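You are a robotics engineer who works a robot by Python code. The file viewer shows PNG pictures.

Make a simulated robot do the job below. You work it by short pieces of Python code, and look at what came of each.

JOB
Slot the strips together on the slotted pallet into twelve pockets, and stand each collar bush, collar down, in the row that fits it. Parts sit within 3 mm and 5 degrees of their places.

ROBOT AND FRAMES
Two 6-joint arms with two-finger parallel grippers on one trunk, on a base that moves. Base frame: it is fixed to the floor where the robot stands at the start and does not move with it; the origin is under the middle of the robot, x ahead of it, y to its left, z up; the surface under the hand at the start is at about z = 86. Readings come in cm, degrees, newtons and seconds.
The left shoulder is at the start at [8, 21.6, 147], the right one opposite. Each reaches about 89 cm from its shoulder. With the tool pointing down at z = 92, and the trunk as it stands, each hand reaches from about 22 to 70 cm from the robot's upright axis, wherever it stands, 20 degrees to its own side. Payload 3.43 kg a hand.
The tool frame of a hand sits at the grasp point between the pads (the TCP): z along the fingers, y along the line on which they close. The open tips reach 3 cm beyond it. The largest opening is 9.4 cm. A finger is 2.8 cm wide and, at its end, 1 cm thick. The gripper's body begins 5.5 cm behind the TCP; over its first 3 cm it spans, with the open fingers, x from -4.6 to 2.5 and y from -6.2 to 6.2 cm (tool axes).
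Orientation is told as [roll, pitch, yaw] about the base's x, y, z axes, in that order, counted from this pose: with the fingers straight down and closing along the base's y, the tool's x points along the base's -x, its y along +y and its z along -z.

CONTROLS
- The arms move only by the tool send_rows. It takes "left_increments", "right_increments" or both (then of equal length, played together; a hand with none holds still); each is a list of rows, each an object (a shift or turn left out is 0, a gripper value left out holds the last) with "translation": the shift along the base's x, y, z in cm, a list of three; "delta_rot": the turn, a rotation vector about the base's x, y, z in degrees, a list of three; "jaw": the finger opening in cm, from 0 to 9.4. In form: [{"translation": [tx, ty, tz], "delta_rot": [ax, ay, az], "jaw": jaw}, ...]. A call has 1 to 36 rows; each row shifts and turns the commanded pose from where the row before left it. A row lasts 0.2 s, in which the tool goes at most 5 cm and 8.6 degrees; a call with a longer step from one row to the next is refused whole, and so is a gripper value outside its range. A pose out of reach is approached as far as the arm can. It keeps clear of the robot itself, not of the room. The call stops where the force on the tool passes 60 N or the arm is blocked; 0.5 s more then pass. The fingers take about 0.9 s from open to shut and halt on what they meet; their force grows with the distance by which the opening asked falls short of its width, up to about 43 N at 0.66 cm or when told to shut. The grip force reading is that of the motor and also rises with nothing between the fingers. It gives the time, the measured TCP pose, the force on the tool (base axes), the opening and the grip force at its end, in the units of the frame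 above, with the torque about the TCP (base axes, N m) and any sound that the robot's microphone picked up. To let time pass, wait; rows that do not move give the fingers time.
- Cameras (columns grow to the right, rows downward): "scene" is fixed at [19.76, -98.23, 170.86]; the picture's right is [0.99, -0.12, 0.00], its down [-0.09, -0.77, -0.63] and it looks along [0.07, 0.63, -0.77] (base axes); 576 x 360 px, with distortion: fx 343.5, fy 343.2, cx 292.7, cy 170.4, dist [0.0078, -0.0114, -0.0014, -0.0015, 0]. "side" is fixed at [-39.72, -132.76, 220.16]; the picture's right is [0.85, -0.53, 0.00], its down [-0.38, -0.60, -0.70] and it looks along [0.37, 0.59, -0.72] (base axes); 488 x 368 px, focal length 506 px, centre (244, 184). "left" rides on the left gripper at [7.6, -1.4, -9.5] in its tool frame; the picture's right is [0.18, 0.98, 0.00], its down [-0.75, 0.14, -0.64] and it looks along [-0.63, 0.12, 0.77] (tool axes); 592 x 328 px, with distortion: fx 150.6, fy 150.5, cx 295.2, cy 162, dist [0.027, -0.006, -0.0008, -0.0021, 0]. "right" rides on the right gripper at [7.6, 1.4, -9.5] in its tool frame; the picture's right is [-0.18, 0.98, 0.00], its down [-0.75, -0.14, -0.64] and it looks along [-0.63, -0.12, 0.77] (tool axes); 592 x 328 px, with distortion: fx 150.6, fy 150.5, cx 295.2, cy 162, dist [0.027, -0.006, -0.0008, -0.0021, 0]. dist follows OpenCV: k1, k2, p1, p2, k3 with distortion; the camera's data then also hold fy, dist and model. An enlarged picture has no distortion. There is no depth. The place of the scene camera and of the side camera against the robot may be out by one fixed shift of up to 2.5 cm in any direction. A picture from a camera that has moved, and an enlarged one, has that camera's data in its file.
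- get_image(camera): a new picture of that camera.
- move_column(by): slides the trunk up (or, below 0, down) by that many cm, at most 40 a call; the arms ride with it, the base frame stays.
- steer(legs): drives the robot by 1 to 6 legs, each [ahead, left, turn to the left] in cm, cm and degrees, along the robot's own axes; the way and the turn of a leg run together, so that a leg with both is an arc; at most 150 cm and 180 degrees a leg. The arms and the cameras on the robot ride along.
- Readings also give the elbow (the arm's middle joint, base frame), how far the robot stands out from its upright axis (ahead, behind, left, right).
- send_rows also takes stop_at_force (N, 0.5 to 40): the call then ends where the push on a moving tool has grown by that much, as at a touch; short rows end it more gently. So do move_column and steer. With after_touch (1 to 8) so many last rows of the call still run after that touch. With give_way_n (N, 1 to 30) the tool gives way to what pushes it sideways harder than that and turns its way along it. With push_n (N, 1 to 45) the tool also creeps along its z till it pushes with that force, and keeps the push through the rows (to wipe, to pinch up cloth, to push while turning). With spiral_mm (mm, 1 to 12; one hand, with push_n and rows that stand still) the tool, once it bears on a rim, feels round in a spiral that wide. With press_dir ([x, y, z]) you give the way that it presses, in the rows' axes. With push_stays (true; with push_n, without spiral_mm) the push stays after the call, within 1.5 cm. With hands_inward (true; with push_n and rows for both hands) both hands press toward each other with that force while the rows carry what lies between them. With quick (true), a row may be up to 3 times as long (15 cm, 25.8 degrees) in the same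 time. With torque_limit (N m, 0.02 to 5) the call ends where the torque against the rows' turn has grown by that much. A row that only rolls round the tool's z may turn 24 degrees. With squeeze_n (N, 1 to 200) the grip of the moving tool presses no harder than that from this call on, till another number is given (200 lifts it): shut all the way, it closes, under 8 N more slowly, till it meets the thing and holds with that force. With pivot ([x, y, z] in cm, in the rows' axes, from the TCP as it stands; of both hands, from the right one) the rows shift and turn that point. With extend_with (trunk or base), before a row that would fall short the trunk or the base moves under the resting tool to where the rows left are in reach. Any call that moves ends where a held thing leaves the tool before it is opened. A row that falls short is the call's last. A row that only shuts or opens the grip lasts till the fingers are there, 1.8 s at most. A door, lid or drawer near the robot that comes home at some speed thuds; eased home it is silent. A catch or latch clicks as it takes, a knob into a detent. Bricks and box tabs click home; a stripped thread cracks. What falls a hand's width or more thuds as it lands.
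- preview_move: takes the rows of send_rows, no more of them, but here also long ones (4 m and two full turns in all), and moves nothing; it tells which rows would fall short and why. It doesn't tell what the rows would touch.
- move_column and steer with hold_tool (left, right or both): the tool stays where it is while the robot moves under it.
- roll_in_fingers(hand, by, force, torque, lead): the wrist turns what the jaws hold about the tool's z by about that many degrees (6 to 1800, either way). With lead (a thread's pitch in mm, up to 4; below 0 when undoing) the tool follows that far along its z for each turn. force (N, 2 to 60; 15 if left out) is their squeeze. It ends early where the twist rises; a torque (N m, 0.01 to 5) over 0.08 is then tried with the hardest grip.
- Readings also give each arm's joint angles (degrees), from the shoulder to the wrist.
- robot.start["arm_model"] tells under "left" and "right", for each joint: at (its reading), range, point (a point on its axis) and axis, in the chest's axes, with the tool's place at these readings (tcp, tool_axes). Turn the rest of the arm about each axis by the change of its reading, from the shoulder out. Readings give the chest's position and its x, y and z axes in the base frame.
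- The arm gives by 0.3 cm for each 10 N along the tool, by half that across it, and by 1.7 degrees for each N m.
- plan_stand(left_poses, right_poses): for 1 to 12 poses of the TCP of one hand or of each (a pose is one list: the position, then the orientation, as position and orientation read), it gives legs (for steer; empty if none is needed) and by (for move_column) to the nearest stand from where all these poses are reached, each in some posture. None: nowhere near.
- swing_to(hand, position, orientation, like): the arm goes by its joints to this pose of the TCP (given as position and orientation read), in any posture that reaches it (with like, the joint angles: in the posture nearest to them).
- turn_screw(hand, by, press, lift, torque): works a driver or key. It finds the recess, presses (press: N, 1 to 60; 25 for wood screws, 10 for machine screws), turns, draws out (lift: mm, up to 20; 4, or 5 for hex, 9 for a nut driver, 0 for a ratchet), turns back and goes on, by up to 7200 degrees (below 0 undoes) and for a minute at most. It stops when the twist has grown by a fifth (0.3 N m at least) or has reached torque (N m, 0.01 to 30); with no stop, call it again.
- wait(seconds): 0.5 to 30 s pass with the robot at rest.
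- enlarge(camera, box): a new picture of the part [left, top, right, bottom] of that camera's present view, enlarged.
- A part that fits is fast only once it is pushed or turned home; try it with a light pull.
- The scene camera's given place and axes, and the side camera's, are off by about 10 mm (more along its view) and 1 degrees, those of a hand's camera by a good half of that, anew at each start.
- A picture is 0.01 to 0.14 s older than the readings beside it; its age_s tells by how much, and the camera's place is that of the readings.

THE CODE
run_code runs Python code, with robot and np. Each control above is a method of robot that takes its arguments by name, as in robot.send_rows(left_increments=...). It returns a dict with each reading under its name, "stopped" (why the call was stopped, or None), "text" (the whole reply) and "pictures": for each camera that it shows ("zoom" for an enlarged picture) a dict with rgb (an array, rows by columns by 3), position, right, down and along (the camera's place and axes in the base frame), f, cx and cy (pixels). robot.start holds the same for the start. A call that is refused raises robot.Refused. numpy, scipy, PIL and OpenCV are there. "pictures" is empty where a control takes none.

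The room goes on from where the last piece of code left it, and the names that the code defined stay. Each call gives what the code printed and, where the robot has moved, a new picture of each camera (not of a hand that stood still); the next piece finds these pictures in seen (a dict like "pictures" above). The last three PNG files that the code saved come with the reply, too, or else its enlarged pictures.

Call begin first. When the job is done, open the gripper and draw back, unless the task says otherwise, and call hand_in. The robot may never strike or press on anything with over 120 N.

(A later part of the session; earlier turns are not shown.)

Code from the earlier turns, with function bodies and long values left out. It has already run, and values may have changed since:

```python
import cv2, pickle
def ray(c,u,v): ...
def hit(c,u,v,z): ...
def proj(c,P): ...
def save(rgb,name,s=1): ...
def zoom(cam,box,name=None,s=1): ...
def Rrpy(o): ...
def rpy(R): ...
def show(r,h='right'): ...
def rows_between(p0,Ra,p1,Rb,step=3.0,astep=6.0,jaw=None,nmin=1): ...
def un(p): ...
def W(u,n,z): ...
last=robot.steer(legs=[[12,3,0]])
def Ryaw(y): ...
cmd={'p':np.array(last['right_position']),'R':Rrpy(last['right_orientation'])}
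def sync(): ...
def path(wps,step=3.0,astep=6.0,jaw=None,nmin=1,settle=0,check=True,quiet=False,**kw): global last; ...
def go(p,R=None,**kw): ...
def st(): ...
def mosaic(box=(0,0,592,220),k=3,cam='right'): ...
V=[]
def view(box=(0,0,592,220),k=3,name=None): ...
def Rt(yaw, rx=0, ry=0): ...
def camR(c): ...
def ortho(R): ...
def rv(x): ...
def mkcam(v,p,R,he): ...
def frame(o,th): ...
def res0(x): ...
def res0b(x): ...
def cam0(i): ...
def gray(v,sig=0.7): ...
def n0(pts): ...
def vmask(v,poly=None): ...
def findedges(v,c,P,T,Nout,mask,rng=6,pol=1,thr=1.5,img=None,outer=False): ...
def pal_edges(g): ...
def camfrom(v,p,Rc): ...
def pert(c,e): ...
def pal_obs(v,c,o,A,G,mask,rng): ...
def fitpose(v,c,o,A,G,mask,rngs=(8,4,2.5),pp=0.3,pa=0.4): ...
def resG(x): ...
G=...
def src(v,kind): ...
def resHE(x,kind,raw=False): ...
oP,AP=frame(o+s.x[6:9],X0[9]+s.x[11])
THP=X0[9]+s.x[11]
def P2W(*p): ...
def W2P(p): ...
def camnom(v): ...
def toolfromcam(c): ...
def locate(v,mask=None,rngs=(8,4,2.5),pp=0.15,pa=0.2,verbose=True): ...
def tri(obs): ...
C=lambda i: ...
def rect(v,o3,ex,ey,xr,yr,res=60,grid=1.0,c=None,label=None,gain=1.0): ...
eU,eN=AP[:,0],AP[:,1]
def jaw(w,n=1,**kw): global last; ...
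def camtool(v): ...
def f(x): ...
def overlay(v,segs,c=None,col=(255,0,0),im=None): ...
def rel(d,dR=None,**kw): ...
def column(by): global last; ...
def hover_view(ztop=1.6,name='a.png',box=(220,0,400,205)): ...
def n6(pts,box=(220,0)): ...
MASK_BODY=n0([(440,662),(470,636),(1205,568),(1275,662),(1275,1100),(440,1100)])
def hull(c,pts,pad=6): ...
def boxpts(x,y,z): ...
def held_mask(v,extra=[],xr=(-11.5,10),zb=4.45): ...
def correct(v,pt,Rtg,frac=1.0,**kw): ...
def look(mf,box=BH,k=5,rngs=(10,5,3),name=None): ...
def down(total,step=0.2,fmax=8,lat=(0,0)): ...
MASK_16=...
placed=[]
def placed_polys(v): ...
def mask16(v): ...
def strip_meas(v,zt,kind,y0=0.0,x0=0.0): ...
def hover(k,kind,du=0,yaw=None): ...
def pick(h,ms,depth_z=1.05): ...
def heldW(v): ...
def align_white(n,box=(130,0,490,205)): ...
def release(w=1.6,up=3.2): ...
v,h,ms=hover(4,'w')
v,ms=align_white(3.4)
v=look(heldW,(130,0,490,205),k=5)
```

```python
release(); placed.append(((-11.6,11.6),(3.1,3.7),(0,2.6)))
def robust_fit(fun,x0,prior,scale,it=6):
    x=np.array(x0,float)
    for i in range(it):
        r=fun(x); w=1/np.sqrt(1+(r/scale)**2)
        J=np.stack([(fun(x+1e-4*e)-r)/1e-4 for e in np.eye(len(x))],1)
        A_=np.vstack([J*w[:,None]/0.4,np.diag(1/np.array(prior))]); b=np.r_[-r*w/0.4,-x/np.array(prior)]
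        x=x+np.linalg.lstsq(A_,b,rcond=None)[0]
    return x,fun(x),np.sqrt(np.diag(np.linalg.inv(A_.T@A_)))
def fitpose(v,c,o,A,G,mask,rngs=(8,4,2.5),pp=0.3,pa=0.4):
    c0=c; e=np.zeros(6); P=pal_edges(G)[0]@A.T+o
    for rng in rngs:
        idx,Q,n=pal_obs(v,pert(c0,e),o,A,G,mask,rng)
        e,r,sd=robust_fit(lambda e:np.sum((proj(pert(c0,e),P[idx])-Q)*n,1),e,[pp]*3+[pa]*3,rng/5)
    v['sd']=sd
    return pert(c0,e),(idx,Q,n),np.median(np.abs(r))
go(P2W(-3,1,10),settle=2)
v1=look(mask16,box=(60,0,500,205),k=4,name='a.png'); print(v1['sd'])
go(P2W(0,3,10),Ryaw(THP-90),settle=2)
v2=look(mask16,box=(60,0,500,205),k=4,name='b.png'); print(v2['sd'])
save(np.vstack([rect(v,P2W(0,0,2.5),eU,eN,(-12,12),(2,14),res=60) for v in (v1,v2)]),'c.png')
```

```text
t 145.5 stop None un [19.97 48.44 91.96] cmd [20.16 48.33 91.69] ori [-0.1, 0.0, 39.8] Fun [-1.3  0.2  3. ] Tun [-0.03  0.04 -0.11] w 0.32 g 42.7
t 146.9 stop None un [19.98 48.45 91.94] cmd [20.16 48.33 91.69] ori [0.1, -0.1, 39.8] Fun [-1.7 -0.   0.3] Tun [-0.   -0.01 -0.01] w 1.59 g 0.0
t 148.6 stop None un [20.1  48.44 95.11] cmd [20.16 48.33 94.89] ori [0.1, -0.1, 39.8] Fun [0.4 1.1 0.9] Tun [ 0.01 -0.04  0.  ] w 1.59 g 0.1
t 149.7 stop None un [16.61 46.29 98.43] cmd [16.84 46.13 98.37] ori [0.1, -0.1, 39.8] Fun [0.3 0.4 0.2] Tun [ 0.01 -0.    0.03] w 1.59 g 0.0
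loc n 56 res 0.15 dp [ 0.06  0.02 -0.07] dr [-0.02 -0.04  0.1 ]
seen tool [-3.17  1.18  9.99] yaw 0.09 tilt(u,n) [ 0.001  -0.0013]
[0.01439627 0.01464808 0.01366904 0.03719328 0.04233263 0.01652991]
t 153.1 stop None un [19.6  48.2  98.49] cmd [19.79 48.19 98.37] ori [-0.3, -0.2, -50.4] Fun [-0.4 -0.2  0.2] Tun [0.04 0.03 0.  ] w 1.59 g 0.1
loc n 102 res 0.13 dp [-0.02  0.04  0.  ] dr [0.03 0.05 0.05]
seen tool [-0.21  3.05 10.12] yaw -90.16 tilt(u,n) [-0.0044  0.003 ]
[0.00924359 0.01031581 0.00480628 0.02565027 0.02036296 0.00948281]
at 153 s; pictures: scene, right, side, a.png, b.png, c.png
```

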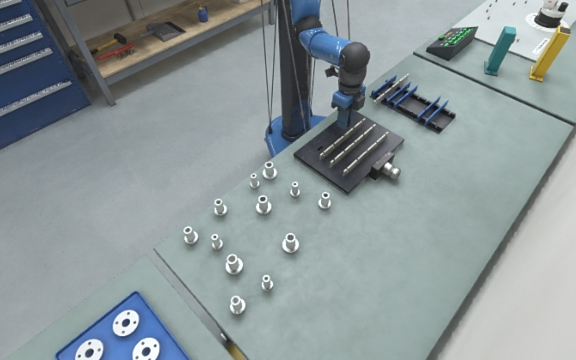

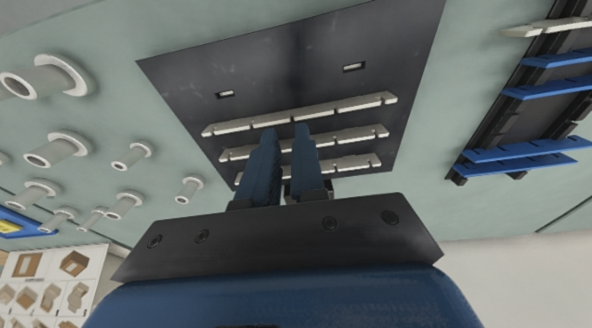

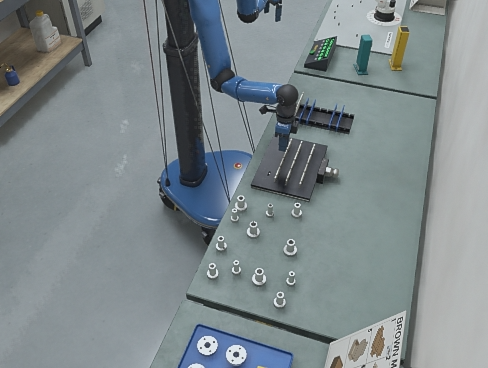

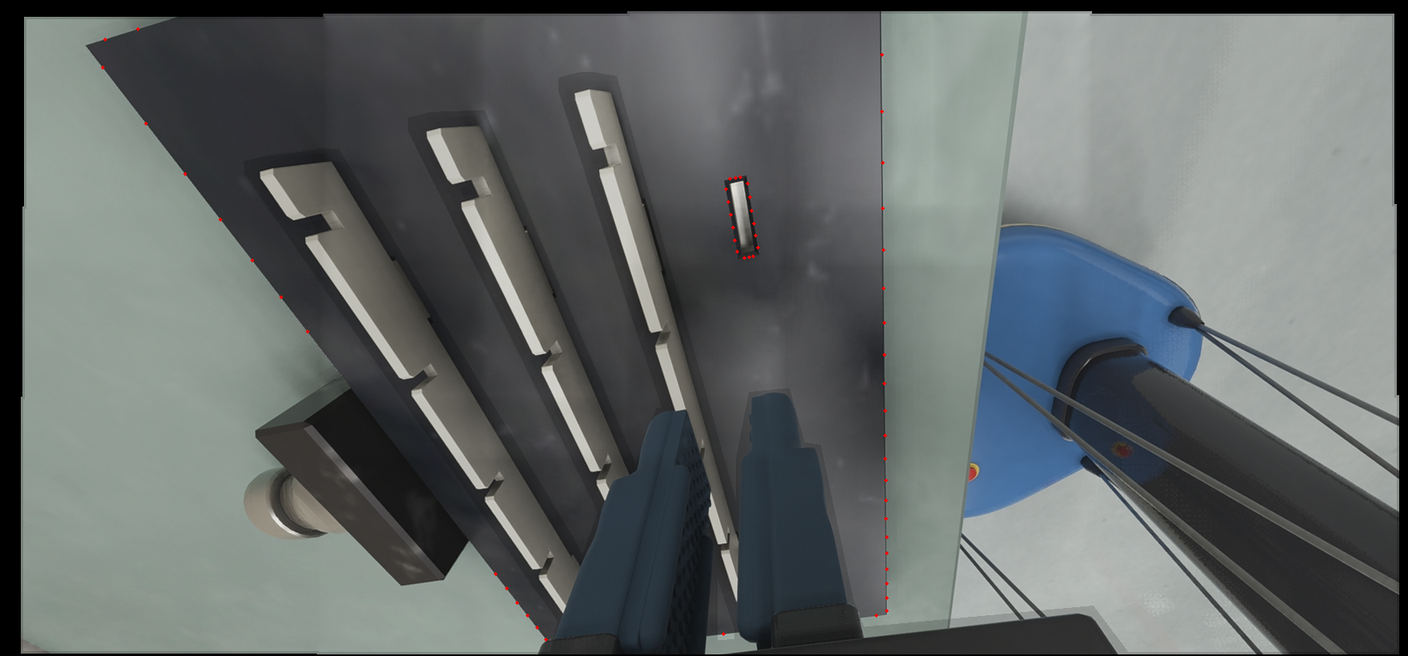

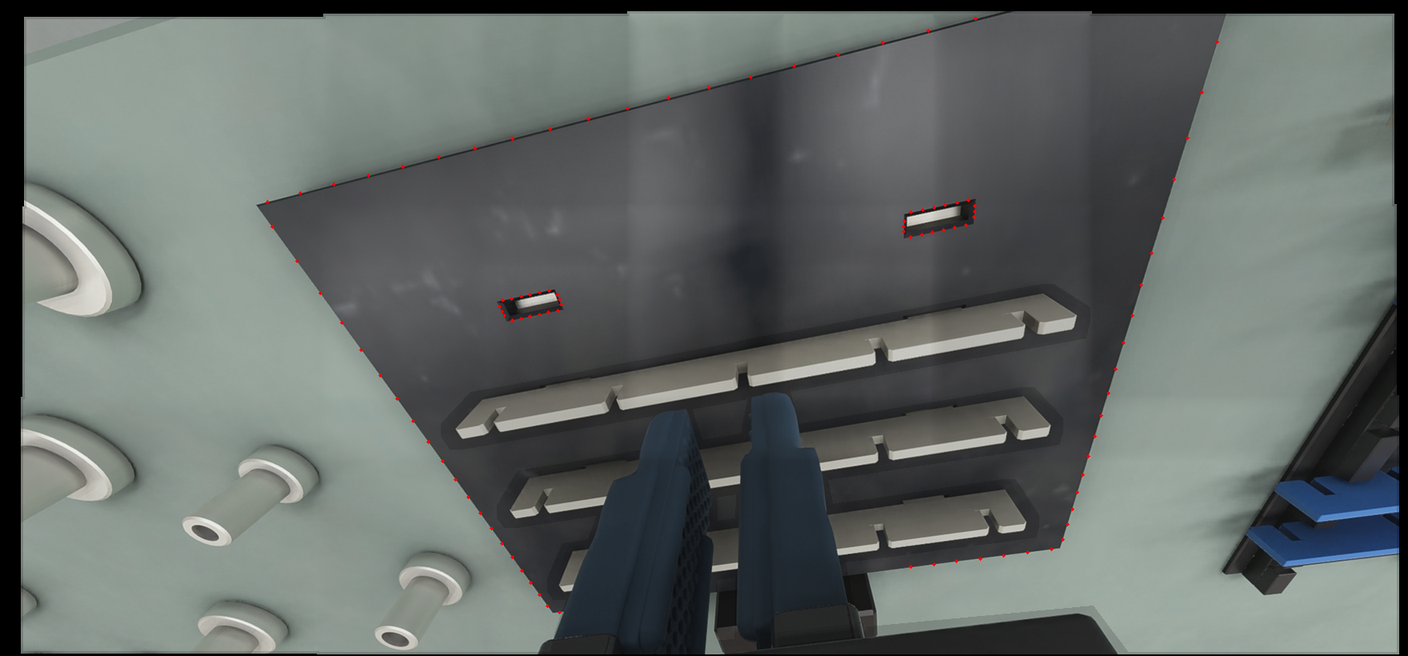

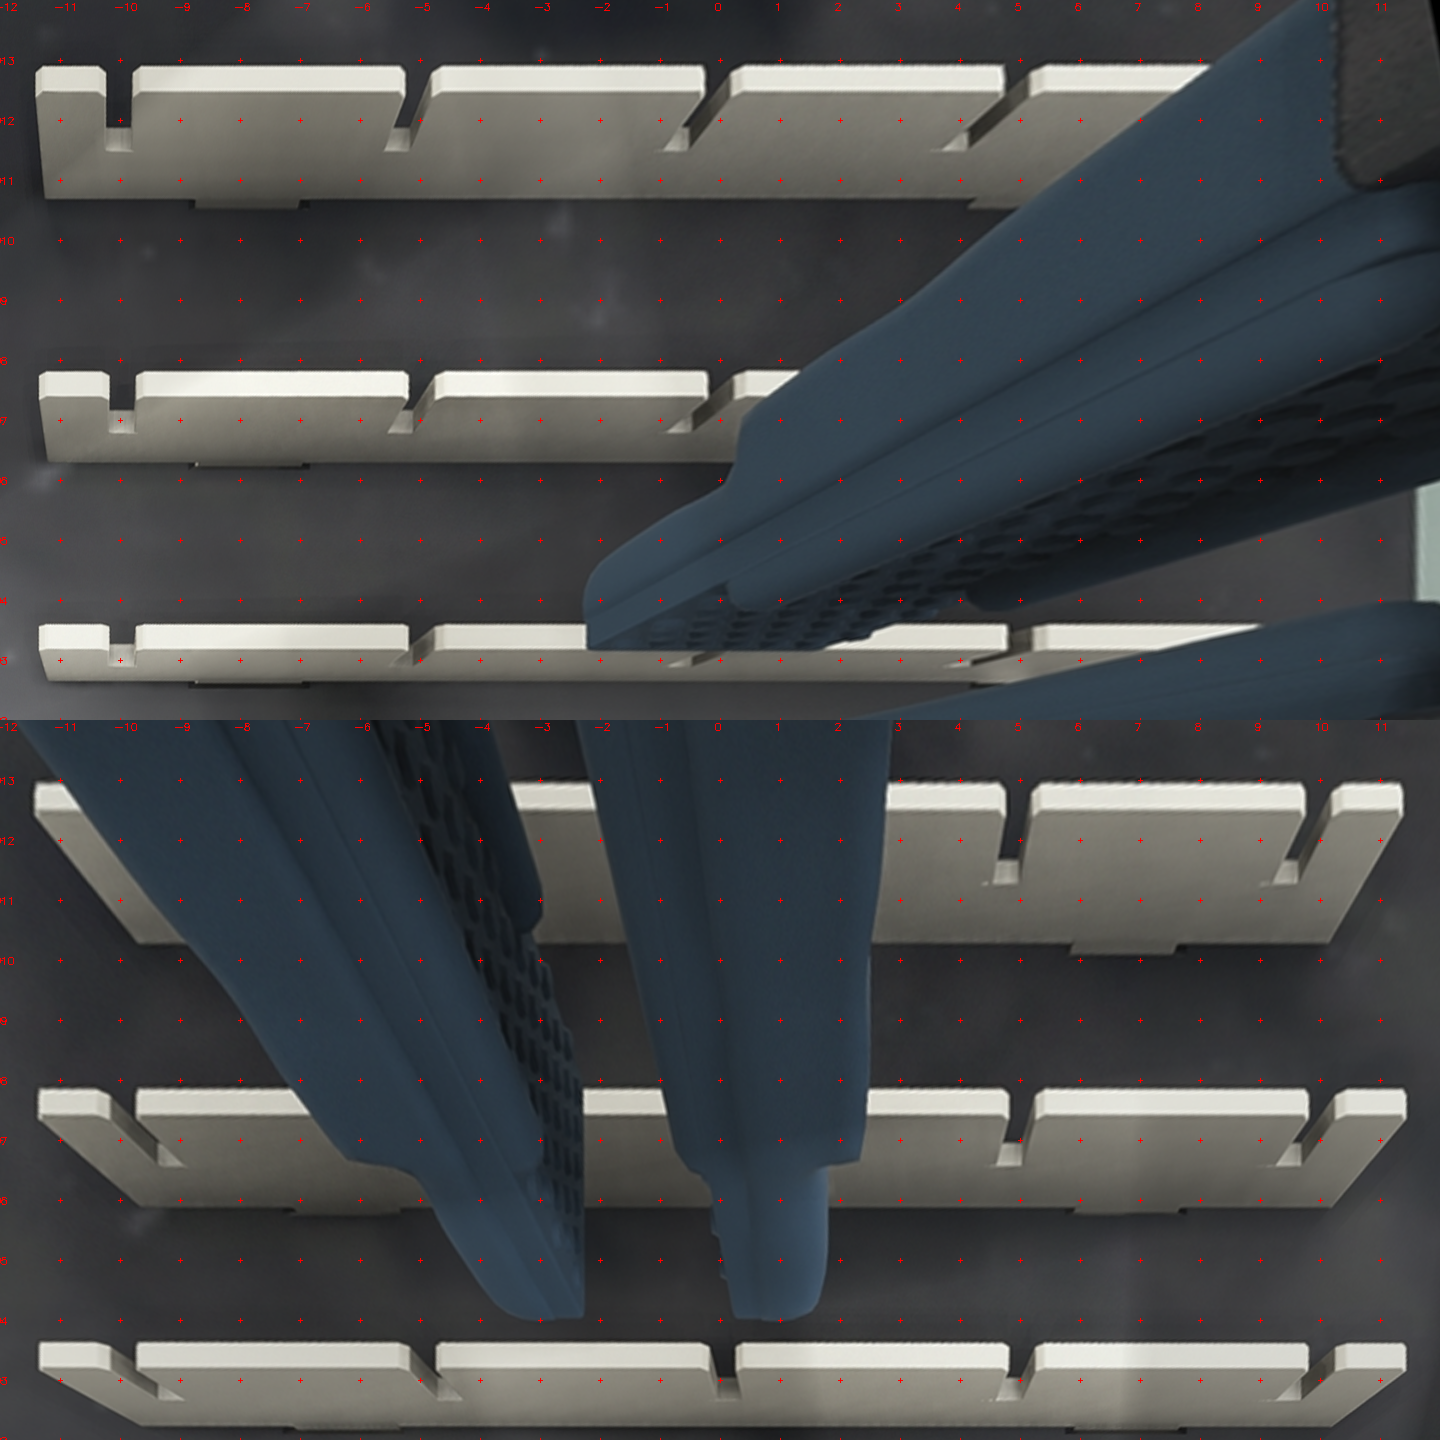

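```python
WH={12.6:[-0.05,0.05,0.],7.6:[0.02,0,0.],3.4:[0.01,0,0.]}   # du, dn(top), slope
HS=2.55
def occluded(Pp,cp,boxes,pad=0.12,skip=None):
    out=np.zeros(len(Pp),bool); D=cp-Pp
    for i,b in enumerate(boxes):
        lo=np.array([b[0][0],b[1][0],b[2][0]])-pad; hi=np.array([b[0][1],b[1][1],b[2][1]])+pad
        with np.errstate(divide='ignore',invalid='ignore'):
            t0=(lo-Pp)/D; t1=(hi-Pp)/D
        tn_=np.minimum(t0,t1).max(1); tf=np.maximum(t0,t1).min(1)
        h=(tf>np.maximum(tn_,0))&(tn_<1)
        if skip is not None: h&=(skip!=i)
        out|=h
    return out
BL={}  # blue strips placed: u -> params
def scene_boxes():
    return [((-11.5,11.5),(n-.2,n+.2),(0,HS)) for n in WH]+[((u-.2,u+.2),(-1.5,14.1),(0,HS)) for u in BL]
def white_pts(cp):
    """canonical points: strip idx, u, dn, top(1)/bottom(0), dz ; tangents; outward"""
    L=[];T=[];No=[]
    for i,n in enumerate(WH):
        s_=np.sign(n-cp[1])
        for u in [-10.9,10.9]+[a+b for a in(-7.5,-2.5,2.5,7.5) for b in(-1.6,-.55,.55,1.6)]:
            L.append([i,u,s_*.2,1,0]);T.append([1,0,0]);No.append([0,s_,0])
            if abs(n-cp[1])>0.8 and abs(abs(u)-7.5)>1.3: L.append([i,u,-s_*.2,0,0]);T.append([1,0,0]);No.append([0,-s_,0])
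        for us in(-10,-5,0,5,10):
            if us in BL: continue
            for sg in(-1,1):   # wall at us+sg*.23 faces -sg
                tx=(us+sg*.23-cp[0])*(-sg)/(cp[2]-HS)
                if tx<0.02 or tx>0.85: continue
                for d in(-.1,0,.1): L.append([i,us+sg*.23,d,1,-.11]);T.append([0,1,0]);No.append([-sg,0,0])
    return np.array(L,float),np.array(T,float),np.array(No,float)
def white_xyz(L,WHp=None,H=None):
    WHp=np.array(list(WH.values())) if WHp is None else WHp; H=HS if H is None else H
    i=L[:,0].astype(int); ns=np.array(list(WH.keys()))
    return np.stack([L[:,1]+WHp[i,0], ns[i]+L[:,2]+WHp[i,1]*(0.3+0.7*L[:,3])+WHp[i,2]*L[:,1], L[:,3]*H+L[:,4]],1)
def white_obs(v,c,mask,rng):
    cp=W2P(c['position']); L,T,No=white_pts(cp); Pp=white_xyz(L)
    vis=~occluded(Pp,cp,scene_boxes(),skip=L[:,0].astype(int))
    L,T,No,Pp=L[vis],T[vis],No[vis],Pp[vis]
    idx,Q,n=findedges(v,c,oP+Pp@AP.T,T@AP.T,No@AP.T,mask,rng=rng,pol=-1,thr=8)
    return L[idx],Q,n
def fitpose2(v,c0,mask,rngs=(10,5,3),pp=0.15,pa=0.15,use_white=True):
    """mask: hand and held part only"""
    e=np.zeros(6); Pp=pal_edges(G)[0]
    for rng in rngs:
        c=pert(c0,e); cp=W2P(c['position'])
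        idx,Q,n=pal_obs(v,c,oP,AP,G,mask,rng)
        k=~occluded(Pp[idx],cp,scene_boxes()+EXTRA,pad=0.1+rng*0.01); P1=oP+Pp[idx[k]]@AP.T; Q=Q[k]; n=n[k]
        if use_white:
            L,Q2,n2=white_obs(v,c,mask,rng); P1=np.vstack([P1,oP+white_xyz(L)@AP.T]); Q=np.vstack([Q,Q2]); n=np.vstack([n,n2])
        e,r,sd=robust_fit(lambda e:np.sum((proj(pert(c0,e),P1)-Q)*n,1),e,[pp]*3+[pa]*3,rng/5)
    v['sd']=sd; v['c']=pert(c0,e); v['Q']=Q; v['r']=r
    print('fit n',len(Q),'res',np.median(abs(r)).round(2),'dp',(e[:3]@AP).round(2),'dr',(e[3:]@AP).round(2),'sd',sd.round(3))
    return v['c']
EXTRA=[]
def m16(v): return vmask(v,[MASK_BODY,MASK_16])
def fit_whites(vs,masks,fitH=True):
    global HS
    for rng in(6,3):
        obs=[white_obs(v,v['c'],m,rng) for v,m in zip(vs,masks)]
        W0=np.array(list(WH.values()))
        def f(x): return np.concatenate([np.sum((proj(v['c'],oP+white_xyz(L,x[1:].reshape(-1,3),HS+x[0])@AP.T)-Q)*n,1) for v,(L,Q,n) in zip(vs,obs)])
        x,r,sd=robust_fit(f,np.r_[0,W0.ravel()],[0.2 if fitH else 1e-4]+[.2,.2,.01]*len(WH),rng/5)
        HS+=x[0]
        for k,p in zip(WH,x[1:].reshape(-1,3)): WH[k]=list(p)
    print('H',round(HS,3),{k:np.round(p,4).tolist() for k,p in WH.items()},'res',np.median(abs(r)).round(2),len(r))
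fit_whites([v1,v2],[m16(v1),m16(v2)])
def dbg(v,name,s=0.8):
    im=v['rgb'].copy()
    for q,r in zip(v['Q'],v['r']): cv2.circle(im,tuple(q.round().astype(int)),2,(255,0,0) if abs(r)>1 else (0,255,0),-1)
    save(im,name,s)
for v in (V[-3],V[-4]):
    WHb=WH; WH={k:p for k,p in WHb.items() if k>4}
    fitpose2(v,camnom(v),held_mask(v)); print(W2P(toolfromcam(v['c'])[0]).round(2)); WH=WHb
dbg(V[-3],'a.png')
```

```text
H 2.615 {12.6: [-0.0235, 0.0232, 0.001], 7.6: [0.034, -0.0345, 0.0006], 3.4: [0.0313, -0.0289, -0.0003]} res 0.18 174
fit n 93 res 0.26 dp [-0.05  0.18 -0.05] dr [0.15 0.02 0.05] sd [0.004 0.005 0.003 0.019 0.018 0.009]
[0.12 3.38 3.54]
fit n 105 res 0.2 dp [0.01 0.03 0.08] dr [-0.02 -0.07 -0.05] sd [0.004 0.005 0.003 0.021 0.018 0.009]
[0.1  3.34 4.58]
at 153 s; pictures: a.png
```

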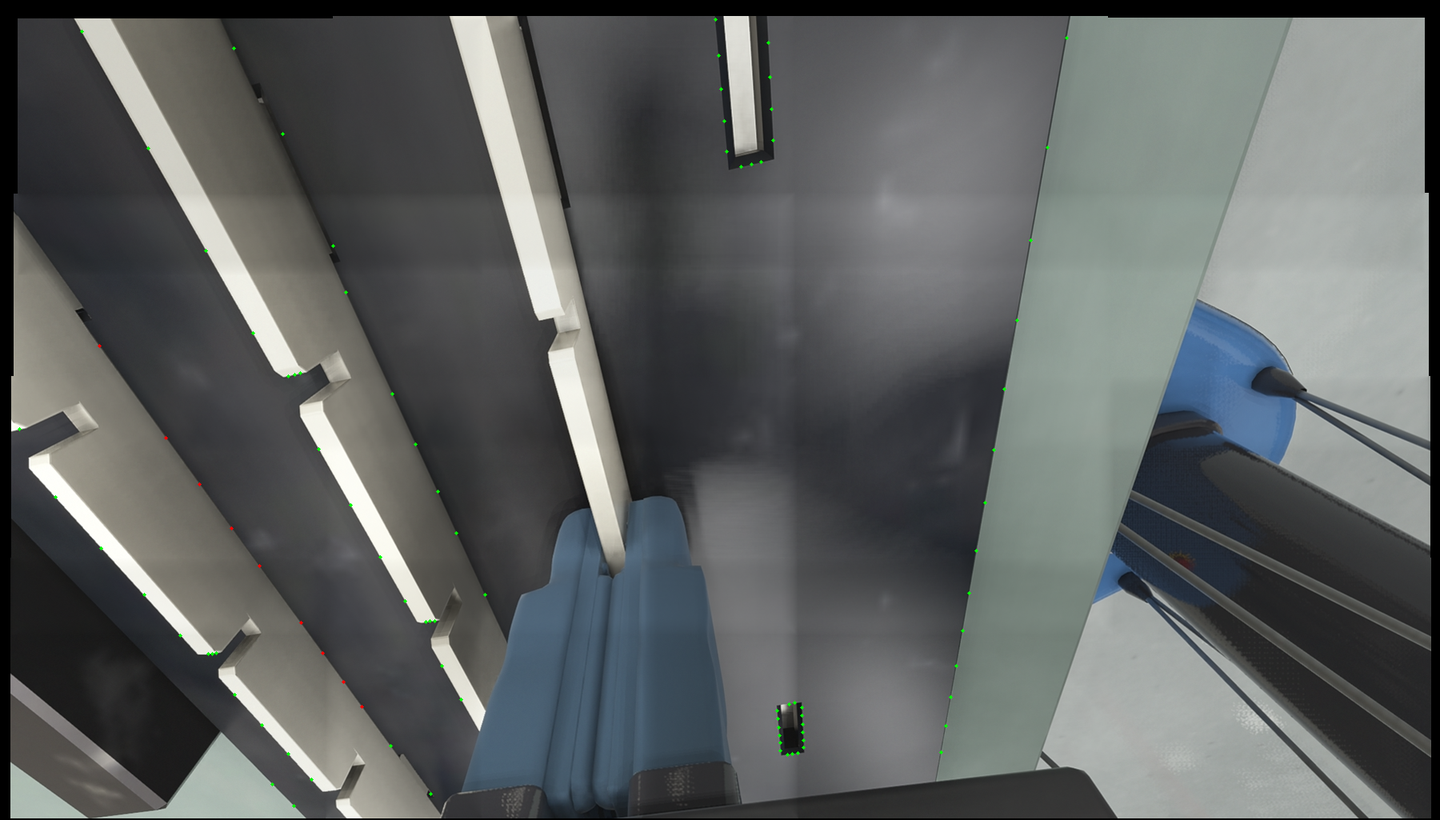

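```python
def look2(mf,box=(110,0,490,205),k=5,name=None,rngs=(12,6,3)):
    v=view(box,k=k); fitpose2(v,camnom(v),mf(v),rngs)
    p,R=toolfromcam(v['c']); print('seen tool',W2P(p).round(2),'yaw',round(rpy(R)[2]-THP,2),'tilt(u,n)',(R[:,2]@AP)[:2].round(4))
    if name: dbg(v,name)
    return v
def align_white(n):
    path([(P2W(12,n,9.5),None),(P2W(0,n,9),Ryaw(THP+0.1))],step=2.5,quiet=True)
    go(P2W(0.25,n-0.2,5.5),step=1,settle=3)
    v=look2(held_mask); x,y,sl=strip_meas(v,0.9,'w')
    correct(v,[x+0.01,n+y,4.7],Ryaw(THP+np.degrees(sl)))
    v=look2(held_mask,name='a.png')
    return v,(x,y,sl)
v,h,ms=hover(1,'w')
pick(h,ms)
v,ms=align_white(0.0)
zoom('scene',[305,105,405,175],'b.png',2)
```

```text
t 158.5 stop None un [52.99 46.   94.18] cmd [53.   45.88 93.97] ori [-0.1, -0.2, 39.8] Fun [-0.2  0.5  0.6] Tun [-0.   -0.04  0.02] w 1.59 g 0.1
height 4.21 [33.14  0.12  5.81]
strip in tool: x -0.020 y 0.020 y@6 0.017 yaw -0.04 (n=21, mad 0.001)
t 160.7 stop None un [52.73 45.96 90.74] cmd [53.02 45.86 90.8 ] ori [-0.1, -0.2, 39.8] Fun [-0.5  1.4  0.4] Tun [0.02 0.01 0.01] w 1.59 g 0.1
t 161.9 stop None un [52.76 45.97 90.81] cmd [53.02 45.86 90.8 ] ori [-0.1, -0.2, 39.7] Fun [-0.  -1.2  0.1] Tun [-0.01  0.   -0.03] w 0.35 g 43.2
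t 163.1 stop None un [52.69 45.89 91.91] cmd [53.02 45.86 92.  ] ori [-0.1, -0.2, 39.8] Fun [-0.1 -0.2 -1. ] Tun [ 0.05 -0.01 -0.05] w 0.35 g 43.1
t 164.2 stop None un [52.77 45.95 97.84] cmd [53.02 45.86 98.  ] ori [-0.1, -0.2, 39.8] Fun [ 0.5 -0.4  0. ] Tun [-0.02  0.02  0.01] w 0.35 g 42.7
t 168.9 stop None un [19.84 45.15 93.75] cmd [20.11 45.   93.87] ori [-0.1, -0.2, 39.8] Fun [ 0.  -0.8 -0.2] Tun [-0.03  0.01  0.02] w 0.35 g 43.3
fit n 117 res 0.18 dp [-0.01  0.03  0.12] dr [-0.08 -0.11 -0.04] sd [0.005 0.007 0.004 0.025 0.017 0.012]
seen tool [-0.05  0.    5.5 ] yaw -0.06 tilt(u,n) [0.0016 0.0032]
strip in tool: x -0.110 y -0.046 y@6 -0.060 yaw -0.13 (n=21, mad 0.000)
corr [-0.05 -0.05 -0.8 ] [ 0.18 -0.09 -0.07]
t 170.0 stop None un [19.76 45.12 93.12] cmd [20.06 44.95 93.07] ori [-0.1, -0.2, 39.8] Fun [-0.8  0.2  0.4] Tun [ 0.03 -0.02  0.  ] w 0.35 g 43.5
fit n 100 res 0.2 dp [ 0.06 -0.02 -0.02] dr [-0.05 -0.07 -0.04] sd [0.005 0.007 0.004 0.026 0.019 0.015]
seen tool [-0.06 -0.09  4.73] yaw -0.05 tilt(u,n) [0.0023 0.0027]
at 170 s; pictures: scene, right, side, a.png, b.png
```

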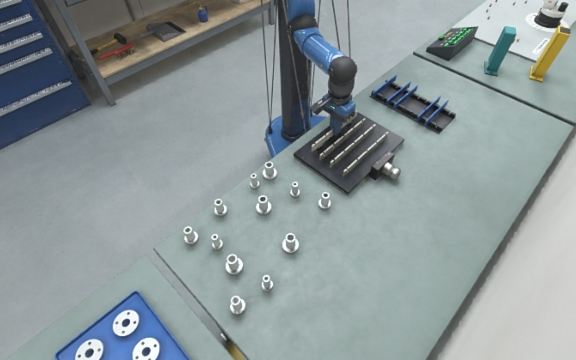

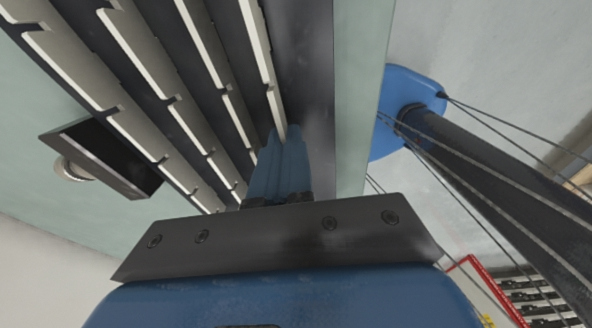

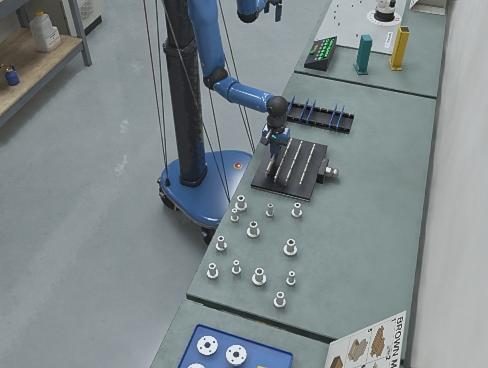

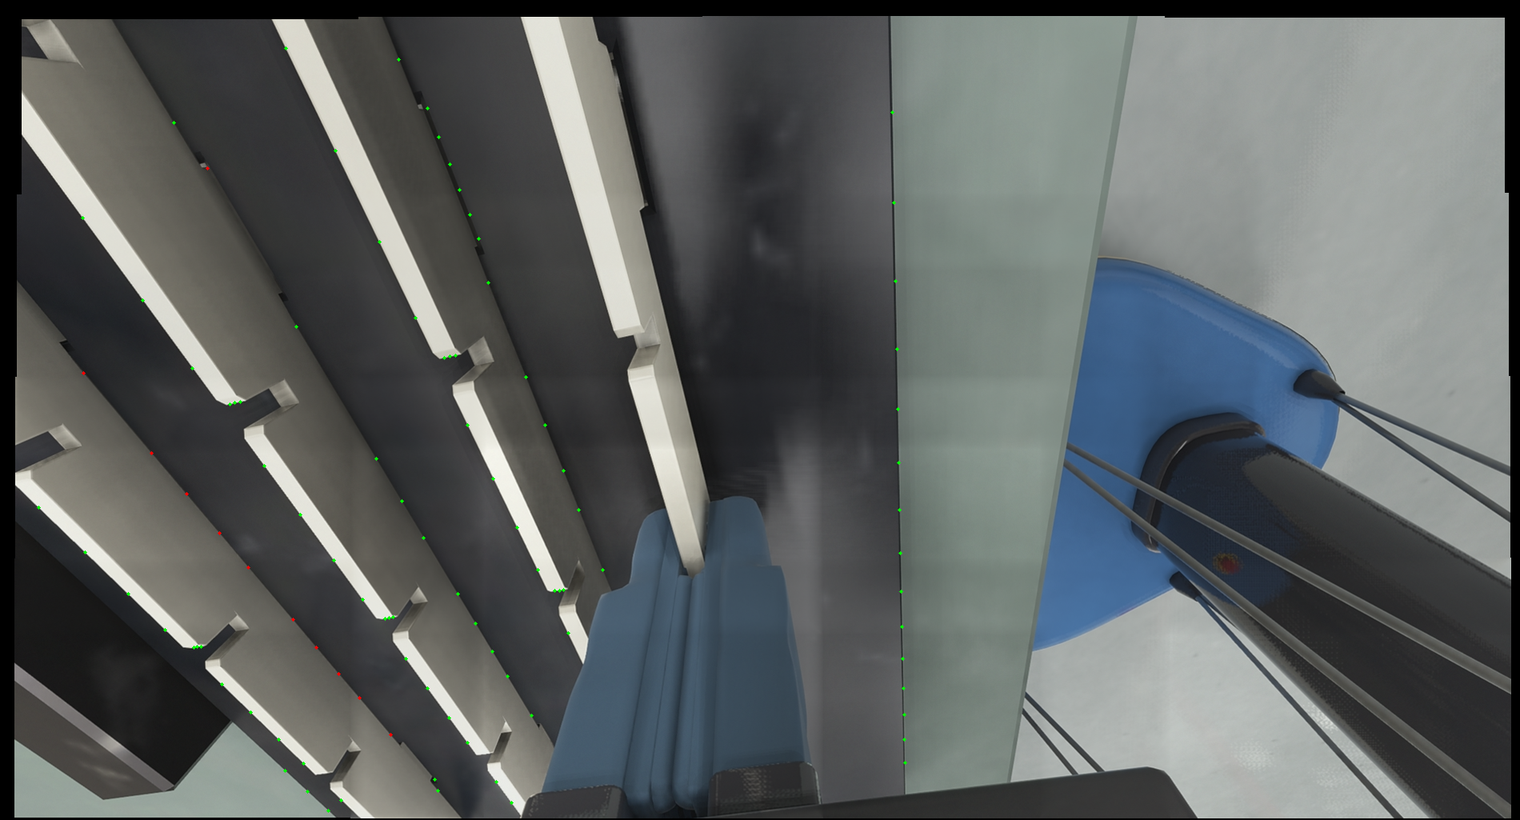

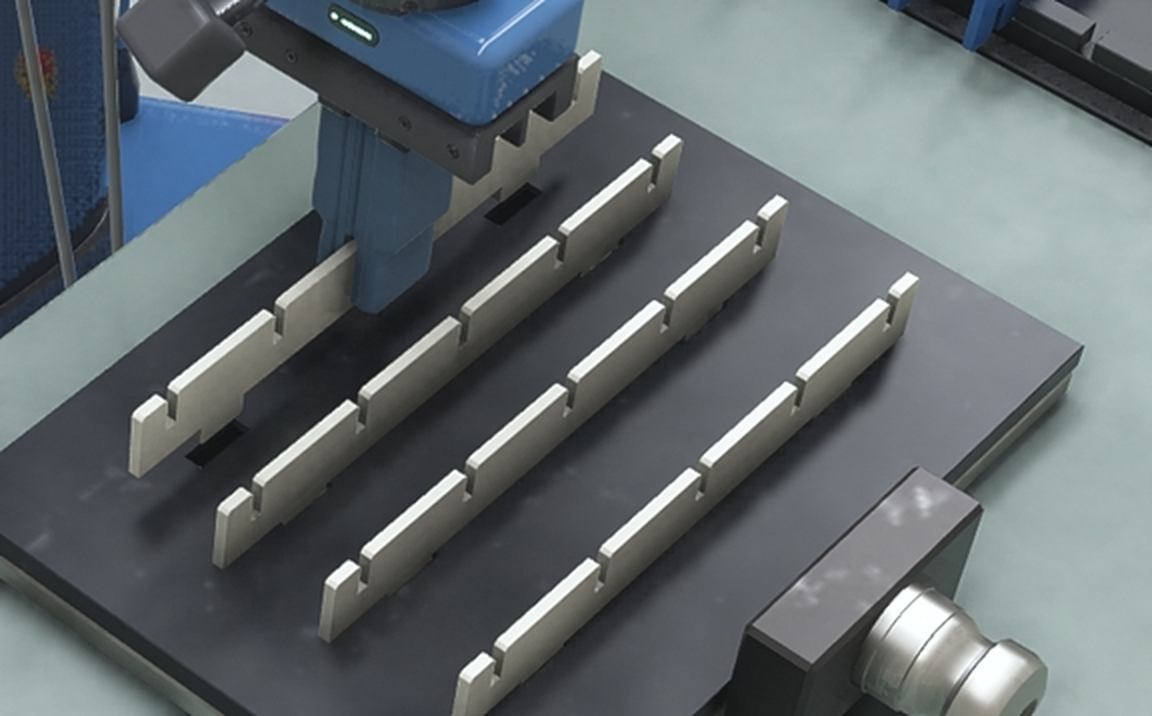

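```python
down(2.2,0.25,8,lat=(0,0.09))
v=look2(held_mask); strip_meas(v,0.75,'w')
zoom('scene',[305,105,405,175],'b.png',2)
```

```text
t 171.2 stop None un [19.87 45.11 92.88] cmd [20.06 45.04 92.82] ori [-0.1, -0.2, 39.8] Fun [-0.6 -0.2 -0.5] Tun [-0.01 -0.03 -0.03] w 0.35 g 43.0
t 172.4 stop None un [19.79 45.17 92.64] cmd [20.06 45.04 92.57] ori [-0.1, -0.2, 39.8] Fun [-0.3 -0.5  0.3] Tun [ 0.01 -0.01  0.02] w 0.35 g 43.0
t 173.6 stop None un [19.89 45.   92.28] cmd [20.06 45.04 92.32] ori [-0.1, -0.2, 39.8] Fun [-0.7 -0.9 -0.5] Tun [-0.01  0.02 -0.01] w 0.35 g 43.5
t 174.8 stop None un [19.9  45.12 92.08] cmd [20.06 45.04 92.07] ori [-0.1, -0.2, 39.7] Fun [-0.4  1.  -0.8] Tun [-0.02 -0.01 -0.02] w 0.35 g 43.2
t 176.0 stop None un [19.86 45.13 91.78] cmd [20.06 45.04 91.82] ori [-0.1, -0.2, 39.8] Fun [ 0.1 -0.9 -1.2] Tun [-0.01  0.02  0.02] w 0.35 g 43.4
t 177.2 stop None un [19.8  45.2  91.68] cmd [20.06 45.04 91.57] ori [-0.2, -0.2, 39.7] Fun [-0.1  0.7  0.2] Tun [-0.03  0.05 -0.02] w 0.35 g 43.2
t 178.4 stop None un [19.81 45.21 91.62] cmd [20.06 45.04 91.32] ori [0.0, -0.2, 39.7] Fun [-2.1  0.9  5.4] Tun [-0.04  0.21  0.01] w 0.35 g 42.5
fit n 91 res 0.25 dp [ 0.05 -0.03 -0.05] dr [-0.03 -0.06  0.  ] sd [0.004 0.007 0.004 0.028 0.021 0.015]
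seen tool [-0.01 -0.01  3.2 ] yaw -0.11 tilt(u,n) [0.0024 0.0005]
strip in tool: x -0.081 y -0.015 y@6 -0.025 yaw -0.10 (n=21, mad 0.000)
at 178 s; pictures: scene, right, side, b.png
```

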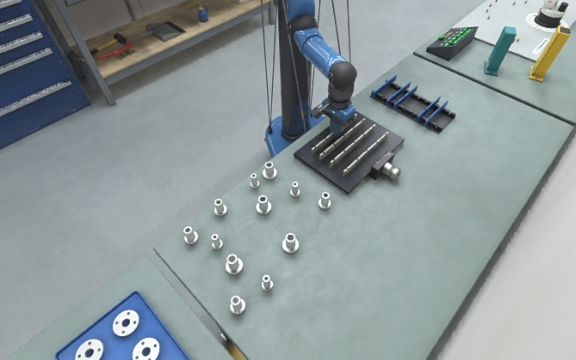

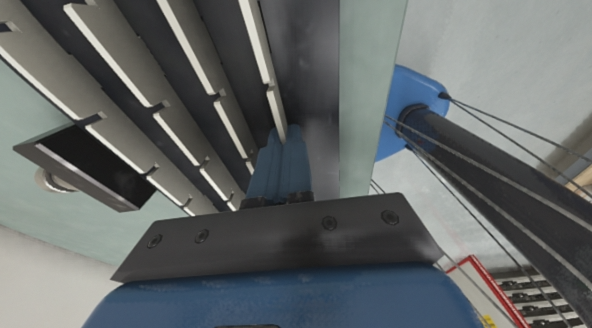

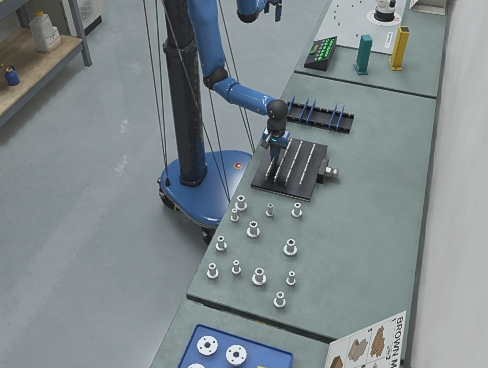

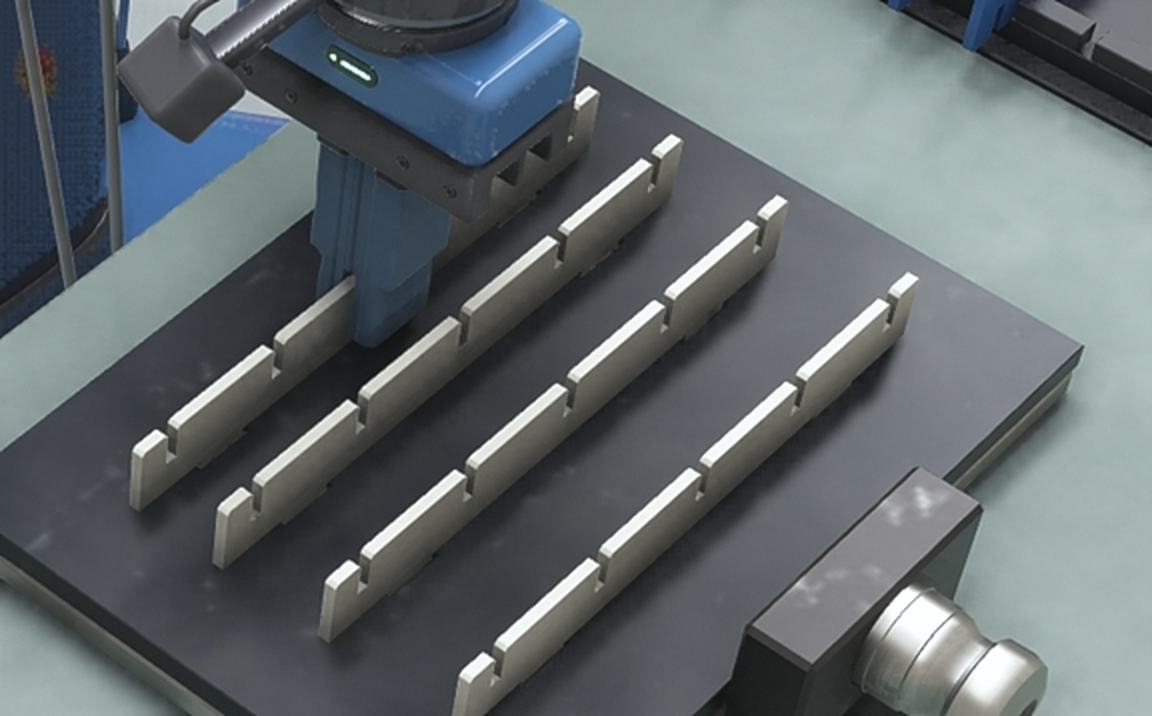

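```python
release(); WH[0.0]=[0.03,0,0.]
go(P2W(-3,2,10),settle=2)
v1=look2(m16,box=(60,0,500,205),k=4)
go(P2W(0,5,10),Ryaw(THP-90),settle=2)
v2=look2(m16,box=(60,0,500,205),k=4,name='b.png')
for it in range(2):
    fit_whites([v1,v2],[m16(v1),m16(v2)])
    for v in (v1,v2): fitpose2(v,camnom(v),m16(v),(12,6,3))
save(np.vstack([rect(v,P2W(0,0,HS),eU,eN,(-12,12),(-1.5,14),res=50) for v in (v1,v2)]),'c.png')
```

```text
t 178.9 stop None un [19.81 45.23 91.63] cmd [20.01 45.06 91.47] ori [0.0, -0.2, 39.8] Fun [-1.1  0.9  0.7] Tun [-0.03  0.11 -0.01] w 0.35 g 42.8
t 179.9 stop None un [19.86 45.23 91.44] cmd [20.01 45.06 91.47] ori [0.0, -0.1, 39.8] Fun [-0.  -0.6  0. ] Tun [ 0.01 -0.03 -0.02] w 1.63 g 0.1
t 181.6 stop None un [19.76 45.08 94.66] cmd [20.01 45.06 94.67] ori [0.0, -0.1, 39.8] Fun [-0.1  0.6 -0.3] Tun [ 0.    0.   -0.02] w 1.63 g 0.1
t 182.7 stop None un [16.45 47.16 98.54] cmd [16.82 47.13 98.37] ori [0.0, -0.1, 39.8] Fun [ 0.6 -0.3 -0.7] Tun [-0.   -0.01  0.  ] w 1.63 g 0.1
fit n 140 res 0.19 dp [ 0.09  0.04 -0.1 ] dr [ 0.13  0.   -0.05] sd [0.008 0.008 0.006 0.02  0.025 0.013]
seen tool [-3.27  2.07 10.07] yaw -0.06 tilt(u,n) [ 0.0018 -0.0022]
t 186.3 stop None un [19.43 50.13 98.45] cmd [19.75 50.19 98.37] ori [-0.1, 0.0, -50.2] Fun [ 0.   0.3 -0.5] Tun [0.01 0.01 0.01] w 1.63 g 0.1
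fit n 234 res 0.22 dp [ 0.01  0.05 -0.01] dr [-0.01  0.02  0.07] sd [0.005 0.006 0.003 0.018 0.014 0.007]
seen tool [-0.31  5.   10.07] yaw -89.94 tilt(u,n) [-0.0014  0.0001]
H 2.615 {12.6: [-0.0252, 0.0254, 0.0011], 7.6: [0.0354, -0.0292, 0.0007], 3.4: [0.0319, -0.0217, 0.0], 0.0: [0.0332, -0.0216, 0.0004]} res 0.18 237
fit n 140 res 0.18 dp [ 0.09  0.05 -0.09] dr [ 0.15 -0.   -0.05] sd [0.008 0.007 0.006 0.02  0.024 0.013]
fit n 234 res 0.14 dp [ 0.01  0.04 -0.01] dr [-0.03  0.02  0.07] sd [0.005 0.006 0.003 0.017 0.013 0.007]
H 2.616 {12.6: [-0.0252, 0.0274, 0.0011], 7.6: [0.0363, -0.0278, 0.0006], 3.4: [0.033, -0.0217, -0.0001], 0.0: [0.0346, -0.0228, 0.0004]} res 0.16 237
fit n 140 res 0.17 dp [ 0.09  0.05 -0.09] dr [ 0.16 -0.01 -0.05] sd [0.008 0.007 0.006 0.02  0.024 0.013]
fit n 234 res 0.14 dp [ 0.01  0.04 -0.01] dr [-0.04  0.02  0.07] sd [0.005 0.006 0.003 0.017 0.013 0.007]
at 186 s; pictures: scene, right, side, b.png, c.png
```

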